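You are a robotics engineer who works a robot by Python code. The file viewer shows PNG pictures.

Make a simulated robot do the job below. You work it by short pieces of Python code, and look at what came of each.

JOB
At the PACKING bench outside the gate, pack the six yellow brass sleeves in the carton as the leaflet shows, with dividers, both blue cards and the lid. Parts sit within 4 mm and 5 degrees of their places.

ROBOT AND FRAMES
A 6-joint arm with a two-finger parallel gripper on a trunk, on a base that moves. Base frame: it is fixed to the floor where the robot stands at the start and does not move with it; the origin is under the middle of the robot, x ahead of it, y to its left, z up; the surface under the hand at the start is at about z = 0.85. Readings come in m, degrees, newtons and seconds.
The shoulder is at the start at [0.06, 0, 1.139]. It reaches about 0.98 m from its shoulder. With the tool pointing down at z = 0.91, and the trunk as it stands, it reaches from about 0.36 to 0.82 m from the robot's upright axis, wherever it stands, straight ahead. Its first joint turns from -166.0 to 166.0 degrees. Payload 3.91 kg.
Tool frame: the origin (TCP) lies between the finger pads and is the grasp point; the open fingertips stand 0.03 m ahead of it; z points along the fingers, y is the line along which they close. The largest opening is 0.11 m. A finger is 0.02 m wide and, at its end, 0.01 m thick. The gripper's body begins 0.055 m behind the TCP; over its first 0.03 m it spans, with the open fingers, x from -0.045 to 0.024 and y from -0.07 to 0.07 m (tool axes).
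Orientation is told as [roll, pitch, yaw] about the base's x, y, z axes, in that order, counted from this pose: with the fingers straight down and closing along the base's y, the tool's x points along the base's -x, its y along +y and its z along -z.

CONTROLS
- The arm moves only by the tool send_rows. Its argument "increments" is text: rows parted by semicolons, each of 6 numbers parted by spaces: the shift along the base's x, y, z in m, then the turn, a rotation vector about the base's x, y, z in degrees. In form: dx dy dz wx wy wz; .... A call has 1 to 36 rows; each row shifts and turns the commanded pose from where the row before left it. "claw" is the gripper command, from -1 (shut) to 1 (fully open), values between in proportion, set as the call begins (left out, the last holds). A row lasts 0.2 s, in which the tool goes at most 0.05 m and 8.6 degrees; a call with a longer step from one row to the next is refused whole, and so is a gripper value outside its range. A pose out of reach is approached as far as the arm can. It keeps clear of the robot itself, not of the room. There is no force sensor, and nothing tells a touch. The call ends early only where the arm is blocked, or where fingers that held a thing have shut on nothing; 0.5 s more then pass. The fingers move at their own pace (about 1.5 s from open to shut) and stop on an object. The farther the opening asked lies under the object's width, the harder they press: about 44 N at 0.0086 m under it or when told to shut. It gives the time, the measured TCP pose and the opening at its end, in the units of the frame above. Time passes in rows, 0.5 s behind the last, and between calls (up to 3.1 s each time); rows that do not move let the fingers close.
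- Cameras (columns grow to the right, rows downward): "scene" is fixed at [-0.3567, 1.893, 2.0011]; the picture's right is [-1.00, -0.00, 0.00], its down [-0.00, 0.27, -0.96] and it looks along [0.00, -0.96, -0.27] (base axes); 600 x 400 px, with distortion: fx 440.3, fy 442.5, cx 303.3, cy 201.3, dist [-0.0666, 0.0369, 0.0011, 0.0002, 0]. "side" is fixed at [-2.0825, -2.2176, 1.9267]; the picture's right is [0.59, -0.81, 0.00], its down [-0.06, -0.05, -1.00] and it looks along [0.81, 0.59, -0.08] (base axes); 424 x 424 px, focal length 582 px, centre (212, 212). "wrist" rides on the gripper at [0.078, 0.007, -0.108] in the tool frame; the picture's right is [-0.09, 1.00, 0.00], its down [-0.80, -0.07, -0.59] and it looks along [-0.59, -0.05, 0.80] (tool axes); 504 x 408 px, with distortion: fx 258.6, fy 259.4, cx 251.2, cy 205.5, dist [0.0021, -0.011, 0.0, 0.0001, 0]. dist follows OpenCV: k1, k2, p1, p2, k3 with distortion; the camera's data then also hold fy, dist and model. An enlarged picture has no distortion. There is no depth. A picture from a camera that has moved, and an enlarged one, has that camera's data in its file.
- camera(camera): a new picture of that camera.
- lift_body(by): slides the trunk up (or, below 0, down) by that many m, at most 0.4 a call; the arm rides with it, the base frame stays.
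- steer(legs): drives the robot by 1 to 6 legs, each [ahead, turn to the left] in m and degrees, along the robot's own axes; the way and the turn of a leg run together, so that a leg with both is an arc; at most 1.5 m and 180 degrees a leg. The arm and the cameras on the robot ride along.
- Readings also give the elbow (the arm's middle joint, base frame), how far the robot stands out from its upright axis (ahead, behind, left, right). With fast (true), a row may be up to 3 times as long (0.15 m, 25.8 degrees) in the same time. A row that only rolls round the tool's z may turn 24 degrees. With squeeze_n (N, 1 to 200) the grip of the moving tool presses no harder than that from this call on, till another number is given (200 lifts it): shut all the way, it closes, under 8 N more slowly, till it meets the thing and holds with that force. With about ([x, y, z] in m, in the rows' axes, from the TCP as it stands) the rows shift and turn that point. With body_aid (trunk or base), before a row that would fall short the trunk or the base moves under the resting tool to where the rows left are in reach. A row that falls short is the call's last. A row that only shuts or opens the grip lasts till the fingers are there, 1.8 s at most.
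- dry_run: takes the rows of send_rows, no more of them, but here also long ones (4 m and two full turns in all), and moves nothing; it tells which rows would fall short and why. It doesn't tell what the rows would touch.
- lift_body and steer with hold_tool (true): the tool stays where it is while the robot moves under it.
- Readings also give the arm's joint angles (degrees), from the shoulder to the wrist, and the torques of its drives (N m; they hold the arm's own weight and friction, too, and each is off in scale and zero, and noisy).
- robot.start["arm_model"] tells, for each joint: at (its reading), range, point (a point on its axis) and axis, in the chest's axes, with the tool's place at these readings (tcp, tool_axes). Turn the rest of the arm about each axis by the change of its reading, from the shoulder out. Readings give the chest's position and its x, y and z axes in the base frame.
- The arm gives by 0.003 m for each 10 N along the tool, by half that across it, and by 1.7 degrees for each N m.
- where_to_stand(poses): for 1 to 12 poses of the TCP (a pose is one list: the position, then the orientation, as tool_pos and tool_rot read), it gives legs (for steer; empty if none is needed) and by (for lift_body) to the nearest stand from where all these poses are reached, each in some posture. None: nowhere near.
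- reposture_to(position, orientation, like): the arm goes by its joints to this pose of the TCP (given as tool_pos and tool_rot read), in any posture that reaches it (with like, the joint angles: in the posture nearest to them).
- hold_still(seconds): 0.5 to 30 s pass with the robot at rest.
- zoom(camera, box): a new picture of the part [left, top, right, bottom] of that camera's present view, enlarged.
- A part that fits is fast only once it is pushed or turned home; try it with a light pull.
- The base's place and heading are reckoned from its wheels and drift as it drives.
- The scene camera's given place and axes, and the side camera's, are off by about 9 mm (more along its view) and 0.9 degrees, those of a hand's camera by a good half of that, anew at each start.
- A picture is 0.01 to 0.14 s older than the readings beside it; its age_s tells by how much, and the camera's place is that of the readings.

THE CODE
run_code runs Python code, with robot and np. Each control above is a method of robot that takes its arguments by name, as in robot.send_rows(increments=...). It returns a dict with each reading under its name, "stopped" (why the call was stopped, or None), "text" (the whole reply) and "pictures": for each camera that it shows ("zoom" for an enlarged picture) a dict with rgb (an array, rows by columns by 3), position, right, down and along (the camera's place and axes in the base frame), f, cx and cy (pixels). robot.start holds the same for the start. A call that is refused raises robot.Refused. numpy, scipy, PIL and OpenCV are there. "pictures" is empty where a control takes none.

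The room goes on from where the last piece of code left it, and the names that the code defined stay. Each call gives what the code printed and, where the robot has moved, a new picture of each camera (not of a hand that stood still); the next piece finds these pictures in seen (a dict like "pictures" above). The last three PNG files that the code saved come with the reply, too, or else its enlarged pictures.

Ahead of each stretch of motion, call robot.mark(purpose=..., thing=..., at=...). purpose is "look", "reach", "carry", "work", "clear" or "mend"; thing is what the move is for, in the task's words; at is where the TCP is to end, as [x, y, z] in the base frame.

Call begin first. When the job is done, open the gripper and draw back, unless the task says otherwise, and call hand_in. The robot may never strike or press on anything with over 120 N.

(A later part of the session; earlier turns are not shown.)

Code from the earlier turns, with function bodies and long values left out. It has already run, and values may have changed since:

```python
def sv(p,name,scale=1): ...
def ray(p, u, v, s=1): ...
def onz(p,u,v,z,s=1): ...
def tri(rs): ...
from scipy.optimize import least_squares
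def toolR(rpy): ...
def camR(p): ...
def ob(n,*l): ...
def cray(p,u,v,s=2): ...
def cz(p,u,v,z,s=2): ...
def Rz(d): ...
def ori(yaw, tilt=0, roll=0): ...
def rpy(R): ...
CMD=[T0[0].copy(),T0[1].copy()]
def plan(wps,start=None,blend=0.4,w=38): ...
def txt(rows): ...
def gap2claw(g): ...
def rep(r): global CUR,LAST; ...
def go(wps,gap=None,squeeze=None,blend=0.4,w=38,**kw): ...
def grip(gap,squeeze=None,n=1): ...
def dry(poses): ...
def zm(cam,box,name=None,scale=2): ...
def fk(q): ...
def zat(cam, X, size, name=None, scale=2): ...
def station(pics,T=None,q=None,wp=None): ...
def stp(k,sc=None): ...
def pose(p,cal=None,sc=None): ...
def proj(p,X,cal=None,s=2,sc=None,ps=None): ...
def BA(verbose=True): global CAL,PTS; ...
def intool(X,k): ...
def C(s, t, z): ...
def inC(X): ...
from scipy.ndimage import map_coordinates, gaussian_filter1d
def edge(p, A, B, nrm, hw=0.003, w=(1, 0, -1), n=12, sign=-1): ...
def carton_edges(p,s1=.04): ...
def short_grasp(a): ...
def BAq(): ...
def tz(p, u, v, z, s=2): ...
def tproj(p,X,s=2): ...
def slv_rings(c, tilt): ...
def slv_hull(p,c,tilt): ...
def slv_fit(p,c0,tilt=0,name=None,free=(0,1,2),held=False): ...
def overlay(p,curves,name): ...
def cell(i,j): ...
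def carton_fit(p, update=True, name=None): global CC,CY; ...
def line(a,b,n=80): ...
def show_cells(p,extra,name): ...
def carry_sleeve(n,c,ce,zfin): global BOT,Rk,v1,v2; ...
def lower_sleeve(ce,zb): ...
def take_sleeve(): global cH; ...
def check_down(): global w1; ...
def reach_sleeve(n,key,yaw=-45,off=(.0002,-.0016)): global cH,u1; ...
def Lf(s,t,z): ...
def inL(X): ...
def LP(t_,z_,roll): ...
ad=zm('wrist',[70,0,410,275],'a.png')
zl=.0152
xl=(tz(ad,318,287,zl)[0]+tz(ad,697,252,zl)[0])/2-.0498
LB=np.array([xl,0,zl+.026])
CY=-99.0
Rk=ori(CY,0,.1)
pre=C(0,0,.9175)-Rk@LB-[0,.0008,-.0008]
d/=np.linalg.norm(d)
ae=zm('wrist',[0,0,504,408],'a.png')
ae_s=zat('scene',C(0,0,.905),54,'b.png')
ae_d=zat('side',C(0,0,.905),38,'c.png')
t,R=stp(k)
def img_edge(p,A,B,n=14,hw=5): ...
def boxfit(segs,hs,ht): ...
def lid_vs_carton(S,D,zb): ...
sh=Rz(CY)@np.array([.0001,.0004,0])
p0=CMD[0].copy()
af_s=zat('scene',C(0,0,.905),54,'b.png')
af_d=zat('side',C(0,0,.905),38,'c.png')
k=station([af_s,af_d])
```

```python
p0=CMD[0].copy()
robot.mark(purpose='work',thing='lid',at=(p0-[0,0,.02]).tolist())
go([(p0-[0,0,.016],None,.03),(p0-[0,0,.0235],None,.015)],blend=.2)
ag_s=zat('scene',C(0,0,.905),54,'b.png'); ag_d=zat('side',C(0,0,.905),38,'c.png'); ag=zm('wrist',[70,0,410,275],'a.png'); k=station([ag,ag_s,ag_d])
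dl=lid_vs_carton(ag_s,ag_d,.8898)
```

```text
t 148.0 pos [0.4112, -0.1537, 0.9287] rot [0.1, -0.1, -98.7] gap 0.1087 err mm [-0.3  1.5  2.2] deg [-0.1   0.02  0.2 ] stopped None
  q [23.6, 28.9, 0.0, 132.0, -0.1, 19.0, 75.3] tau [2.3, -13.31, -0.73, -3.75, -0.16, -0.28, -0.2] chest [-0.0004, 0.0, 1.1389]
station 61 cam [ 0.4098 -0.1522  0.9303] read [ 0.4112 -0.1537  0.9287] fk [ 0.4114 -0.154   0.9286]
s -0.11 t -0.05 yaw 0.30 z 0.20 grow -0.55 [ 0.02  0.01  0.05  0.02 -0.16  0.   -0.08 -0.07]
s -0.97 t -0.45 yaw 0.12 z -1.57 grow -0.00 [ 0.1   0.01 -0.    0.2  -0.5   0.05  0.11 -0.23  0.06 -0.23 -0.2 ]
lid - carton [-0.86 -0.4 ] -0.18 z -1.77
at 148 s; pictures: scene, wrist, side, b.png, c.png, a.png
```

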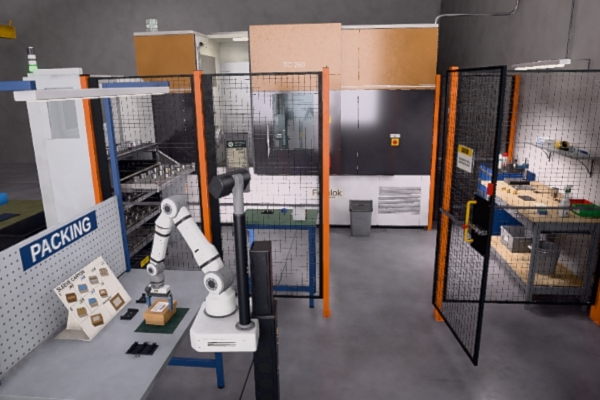

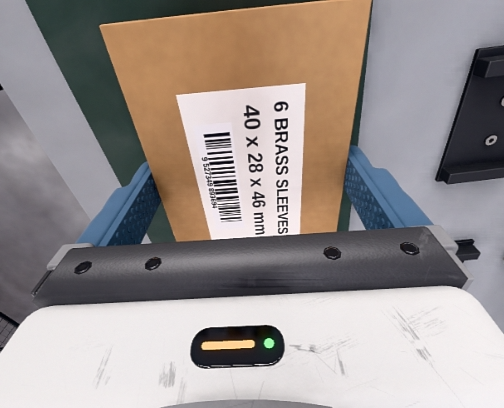

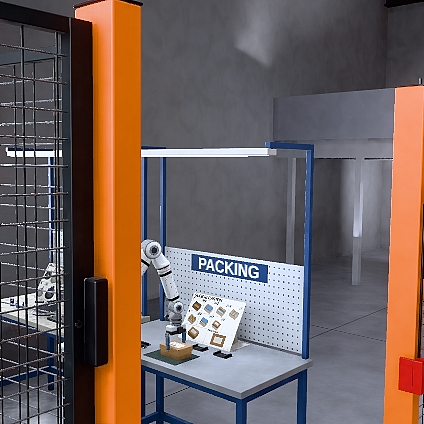

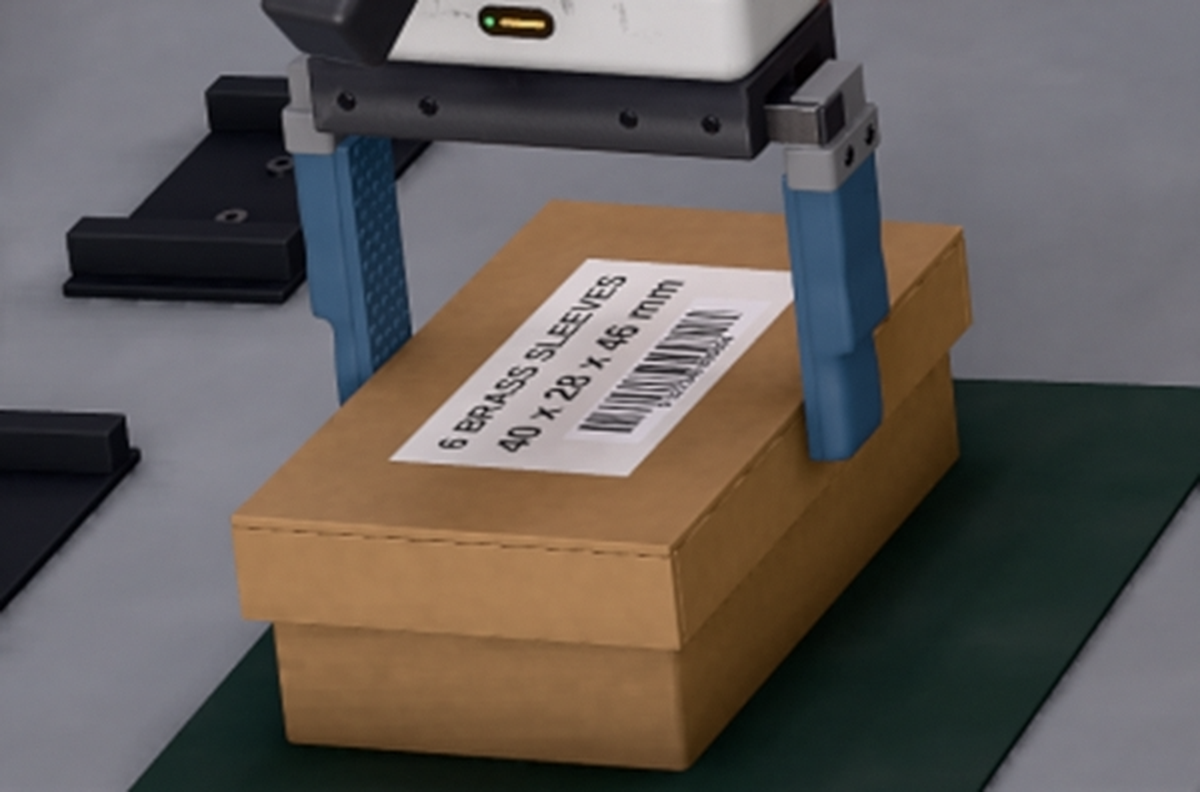

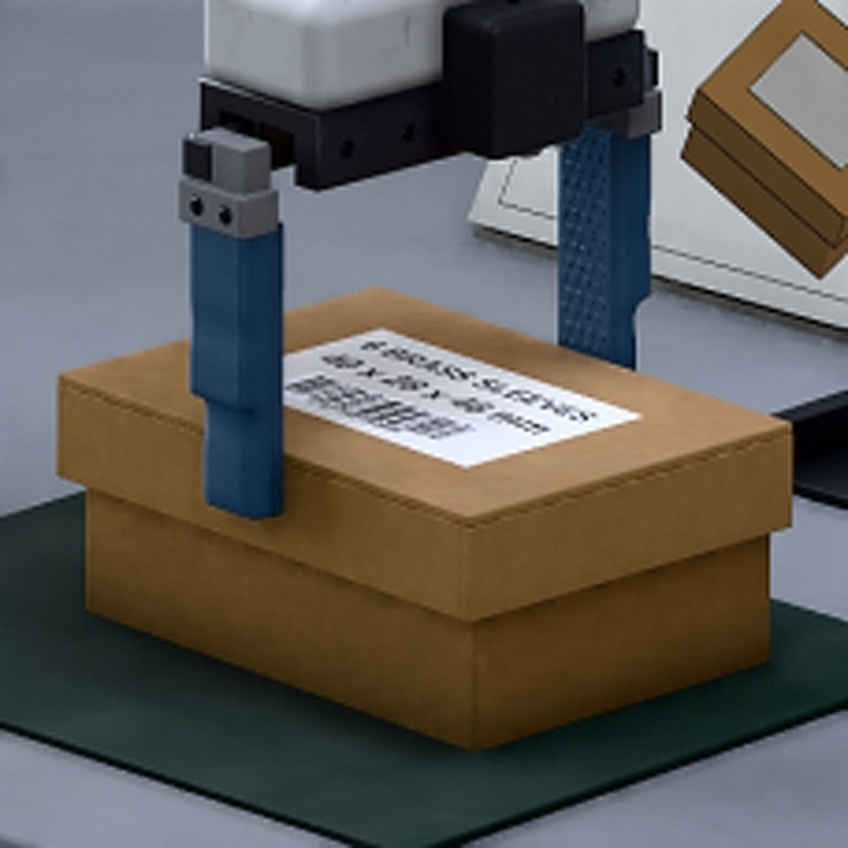

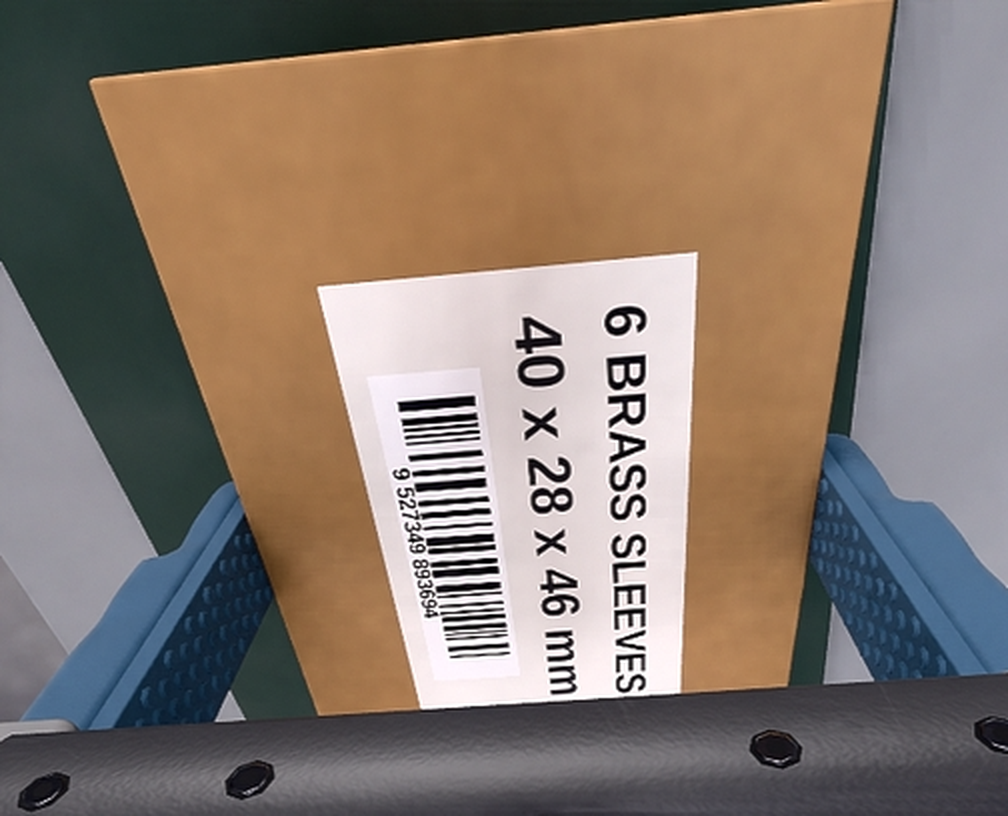

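```python
ph=CMD[0].copy()
go([(ph-[0,0,.004],None,.015)],blend=.2)
ah_s=zat('scene',C(0,0,.905),54); ah_d=zat('side',C(0,0,.905),38); k=station([ah_s,ah_d]); lid_vs_carton(ah_s,ah_d,.888)
go([(ph+[0,0,.0048],None,.02)],blend=.2)
ai_s=zat('scene',C(0,0,.905),54,'b.png'); ai_d=zat('side',C(0,0,.905),38,'c.png'); k=station([ai_s,ai_d]); lid_vs_carton(ai_s,ai_d,.889);
```

```text
t 148.7 pos [0.4112, -0.1538, 0.9282] rot [0.1, -0.1, -98.7] gap 0.1087 err mm [-0.3  1.4  5.7] deg [-0.1   0.02  0.2 ] stopped None
  q [23.6, 29.1, 0.0, 131.9, -0.2, 18.9, 75.4] tau [0.47, -10.0, -0.81, -2.28, 0.12, -0.38, -0.24] chest [-0.0004, 0.0, 1.1396]
station 62 cam [ 0.4112 -0.1526  0.9289] read [ 0.4112 -0.1538  0.9282] fk [ 0.4119 -0.1544  0.9275]
s -0.07 t -0.04 yaw 0.30 z 0.17 grow -0.54 [ 0.04  0.05  0.09  0.05 -0.09  0.06 -0.17 -0.11]
s -0.85 t -0.37 yaw 0.10 z -0.29 grow -0.02 [ 0.12  0.05  0.04  0.32 -0.5   0.09  0.25 -0.28 -0.03 -0.25 -0.11]
lid - carton [-0.79 -0.33] -0.2 z -0.46
t 150.0 pos [0.4117, -0.1544, 0.9304] rot [0.0, -0.1, -98.7] gap 0.1087 err mm [ 0.2  0.8 -0.9] deg [-0.08  0.11  0.2 ] stopped None
  q [23.6, 28.6, 0.0, 131.9, -0.2, 19.5, 75.4] tau [0.5, -16.99, -0.51, -4.58, 0.01, -0.05, -0.21] chest [0.0012, 0.0008, 1.1387]
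station 63 cam [ 0.4114 -0.1526  0.9322] read [ 0.4117 -0.1544  0.9304] fk [ 0.4116 -0.1542  0.9308]
s -0.11 t 0.01 yaw 0.32 z 0.29 grow -0.54 [ 0.02  0.04  0.1   0.1  -0.19  0.04 -0.26 -0.04]
s -0.88 t -0.06 yaw 0.08 z 0.93 grow -0.02 [ 0.02  0.07 -0.01  0.08 -0.43  0.01  0.12  0.08  0.04 -0.35 -0.24]
lid - carton [-0.78 -0.07] -0.24 z 0.64
at 150 s; pictures: scene, wrist, side, b.png, c.png
```

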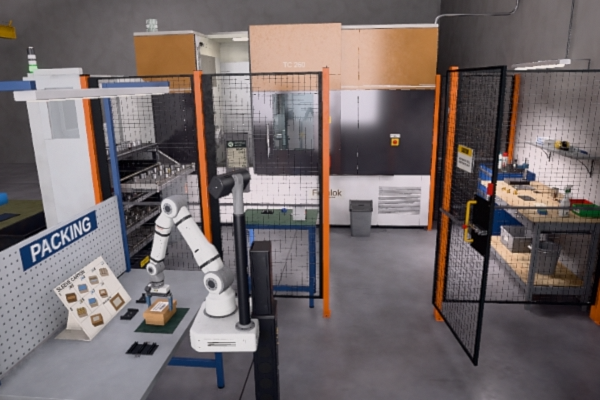

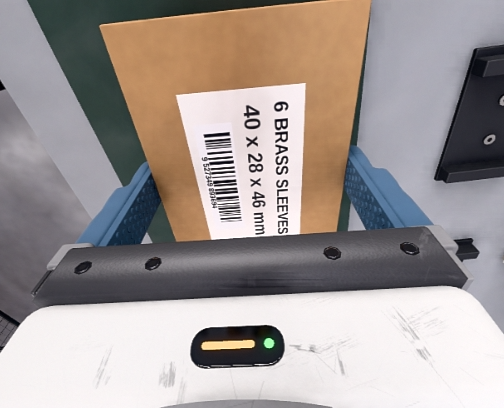

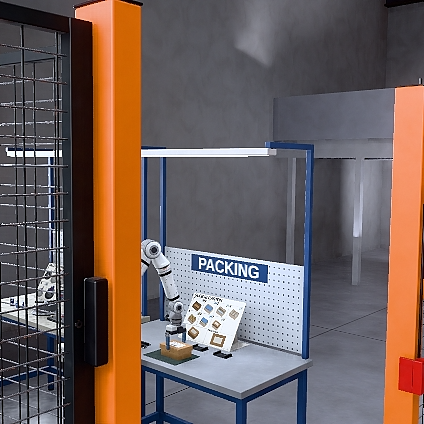

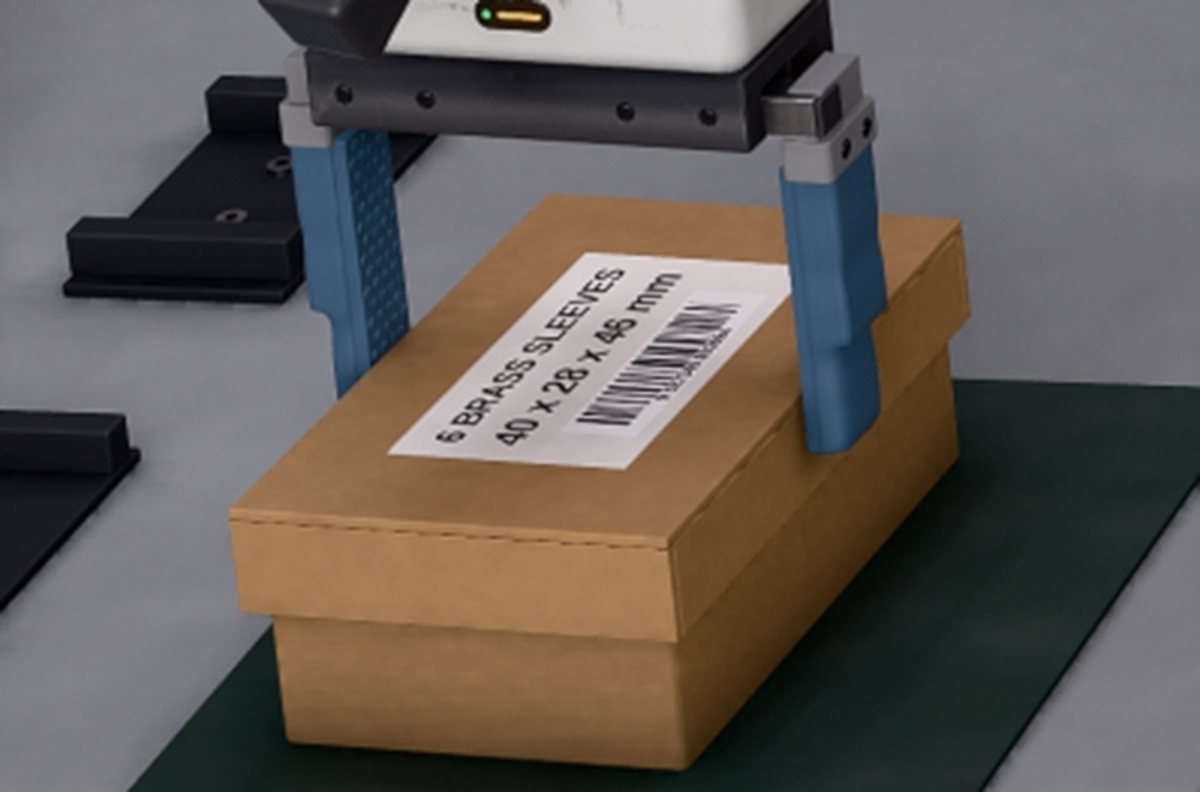

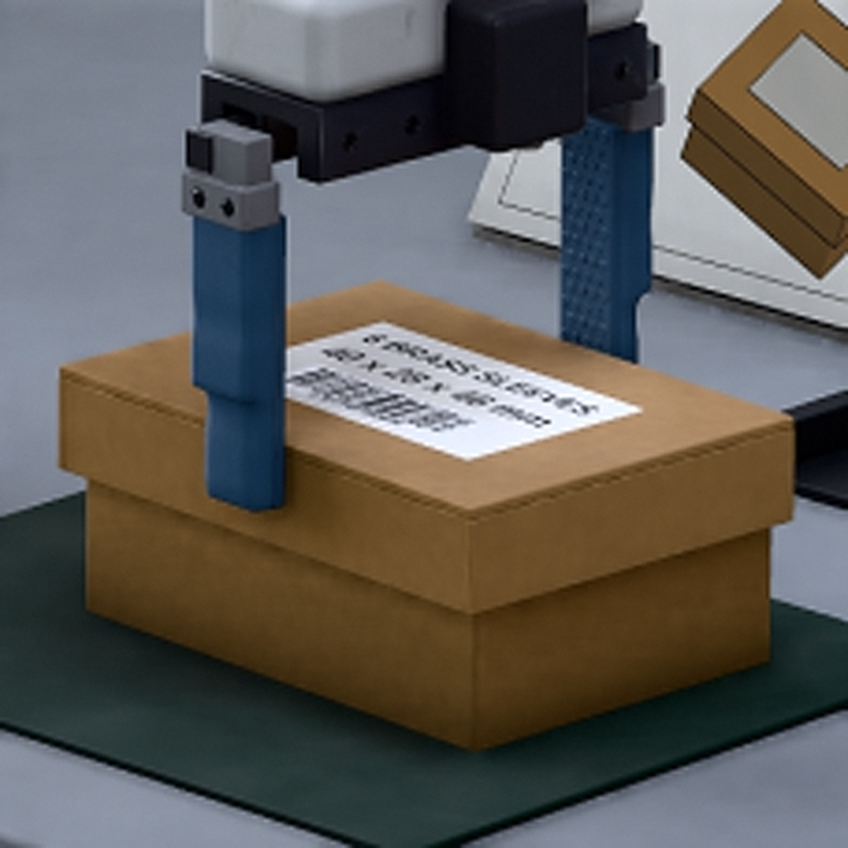

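```python
go([(ph+[0,0,.0015]+Rz(CY)@[.0004,0,0],None,.015)],blend=.2)
robot.mark(purpose='clear',thing='lid',at=(CMD[0]+[0,0,.14]).tolist())
grip(.11)
p0=CMD[0].copy()
go([(p0+[0,0,.022],None,.025),(p0+[0,0,.14],None,.14)])
aj_s=zat('scene',C(0,0,.905),54,'b.png'); aj_d=zat('side',C(0,0,.905),38,'c.png'); aj=zm('wrist',[90,0,410,259],'a.png'); k=station([aj,aj_s,aj_d]); lid_vs_carton(aj_s,aj_d,.8887);
```

```text
t 150.8 pos [0.4109, -0.1544, 0.9292] rot [0.1, -0.1, -98.7] gap 0.1087 err mm [-0.5  1.2  1.2] deg [-0.1   0.02  0.2 ] stopped None
  q [23.7, 28.9, 0.0, 131.9, -0.1, 19.1, 75.2] tau [0.14, -14.82, -0.82, -3.72, -0.01, -0.01, -0.13] chest [0.001, 0.0009, 1.1388]
t 151.6 pos [0.4122, -0.1537, 0.9278] rot [0.1, -0.1, -98.7] gap 0.11 err mm [ 0.8  1.9 -0.2] deg [-0.1   0.02  0.2 ] stopped None
  q [23.7, 29.2, 0.0, 131.9, -0.1, 18.8, 75.2] tau [0.33, -16.85, -0.81, -3.9, 0.01, -0.17, -0.19] chest [0.0011, 0.0008, 1.1386]
t 154.3 pos [0.411, -0.1535, 1.0674] rot [0.1, -0.1, -98.7] gap 0.11 err mm [-0.4  2.1 -0.6] deg [-0.1   0.02  0.2 ] stopped None
  q [23.7, 10.4, 0.0, 128.2, -0.1, 41.2, 75.2] tau [0.57, -12.65, -0.76, -7.1, 0.02, 0.0, -0.17] chest [0.0012, 0.0008, 1.1387]
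station 64 cam [ 0.4124 -0.1527  1.0697] read [ 0.411  -0.1535  1.0674] fk [ 0.4107 -0.1546  1.068 ]
s -0.10 t 0.03 yaw 0.31 z 0.29 grow -0.53 [ 0.05  0.04  0.12  0.16 -0.18  0.1  -0.25 -0.02]
s 0.01 t -0.07 yaw 0.17 z 0.51 grow 0.02 [ 0.05  0.12  0.09  0.29 -0.61  0.21  0.24 -0.3  -0.07 -0.2  -0.19]
lid - carton [ 0.1 -0.1] -0.14 z 0.22
at 154 s; pictures: scene, wrist, side, b.png, c.png, a.png
```

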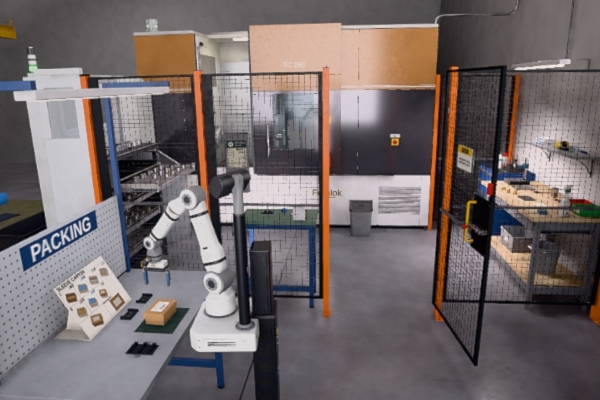

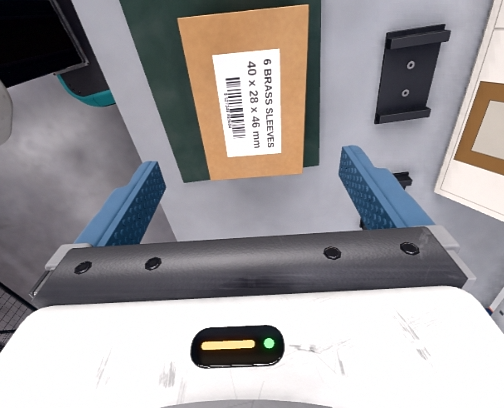

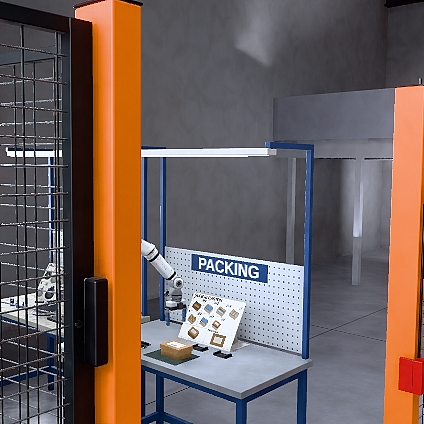

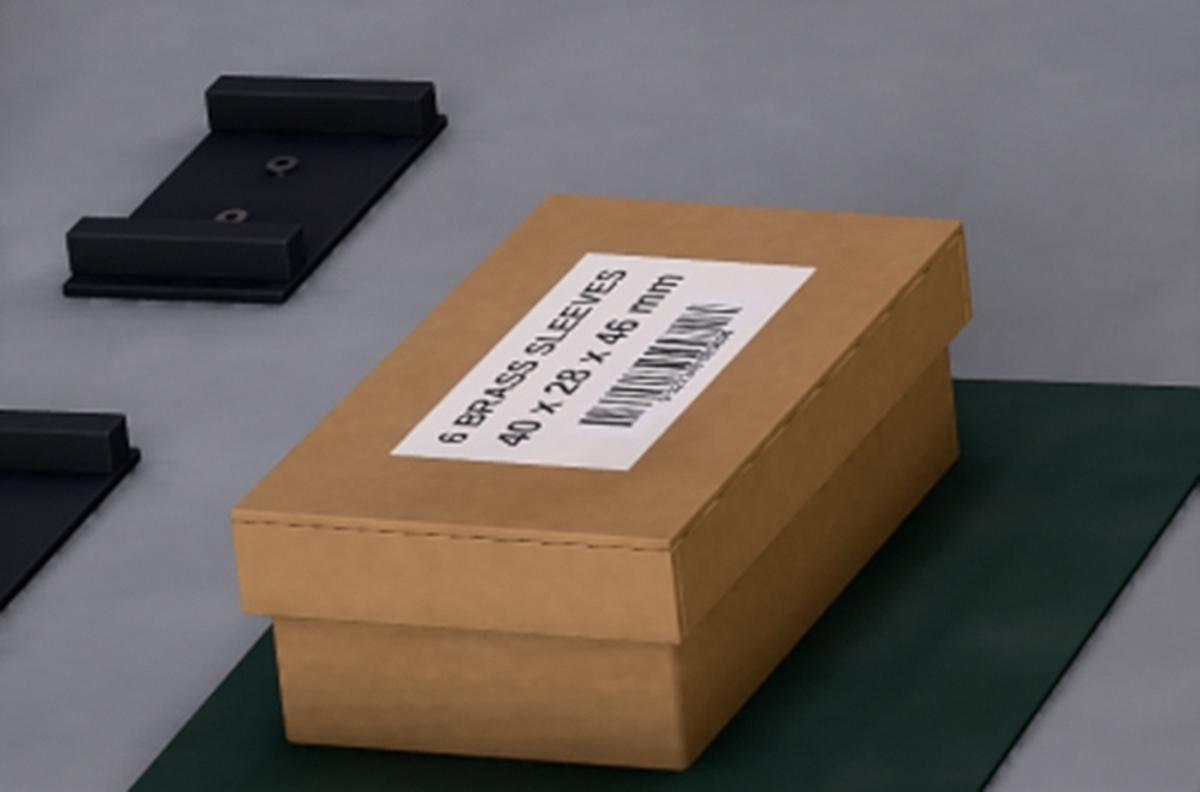

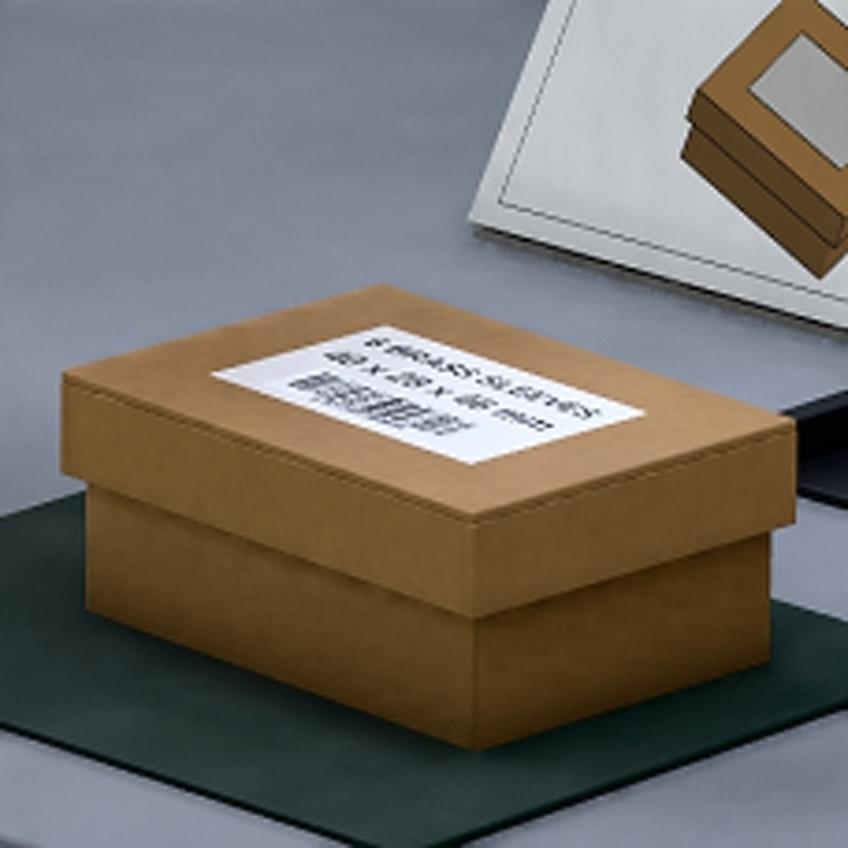

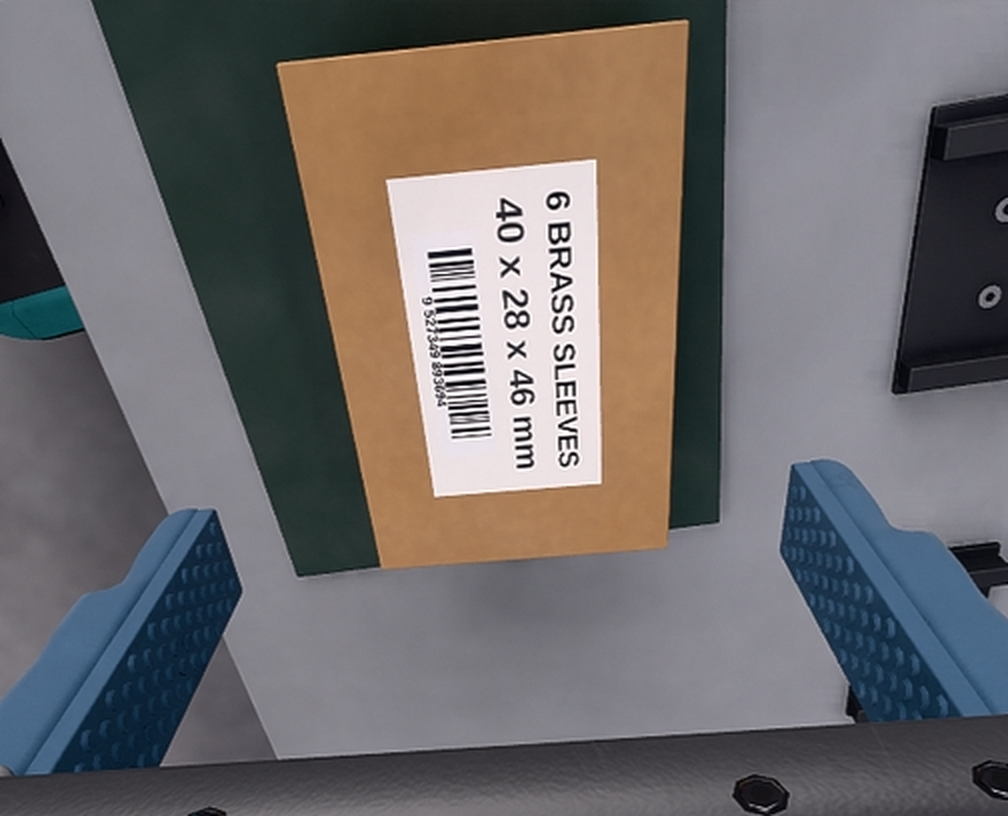

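Request:
hand_in()

```text
Handed in.
```

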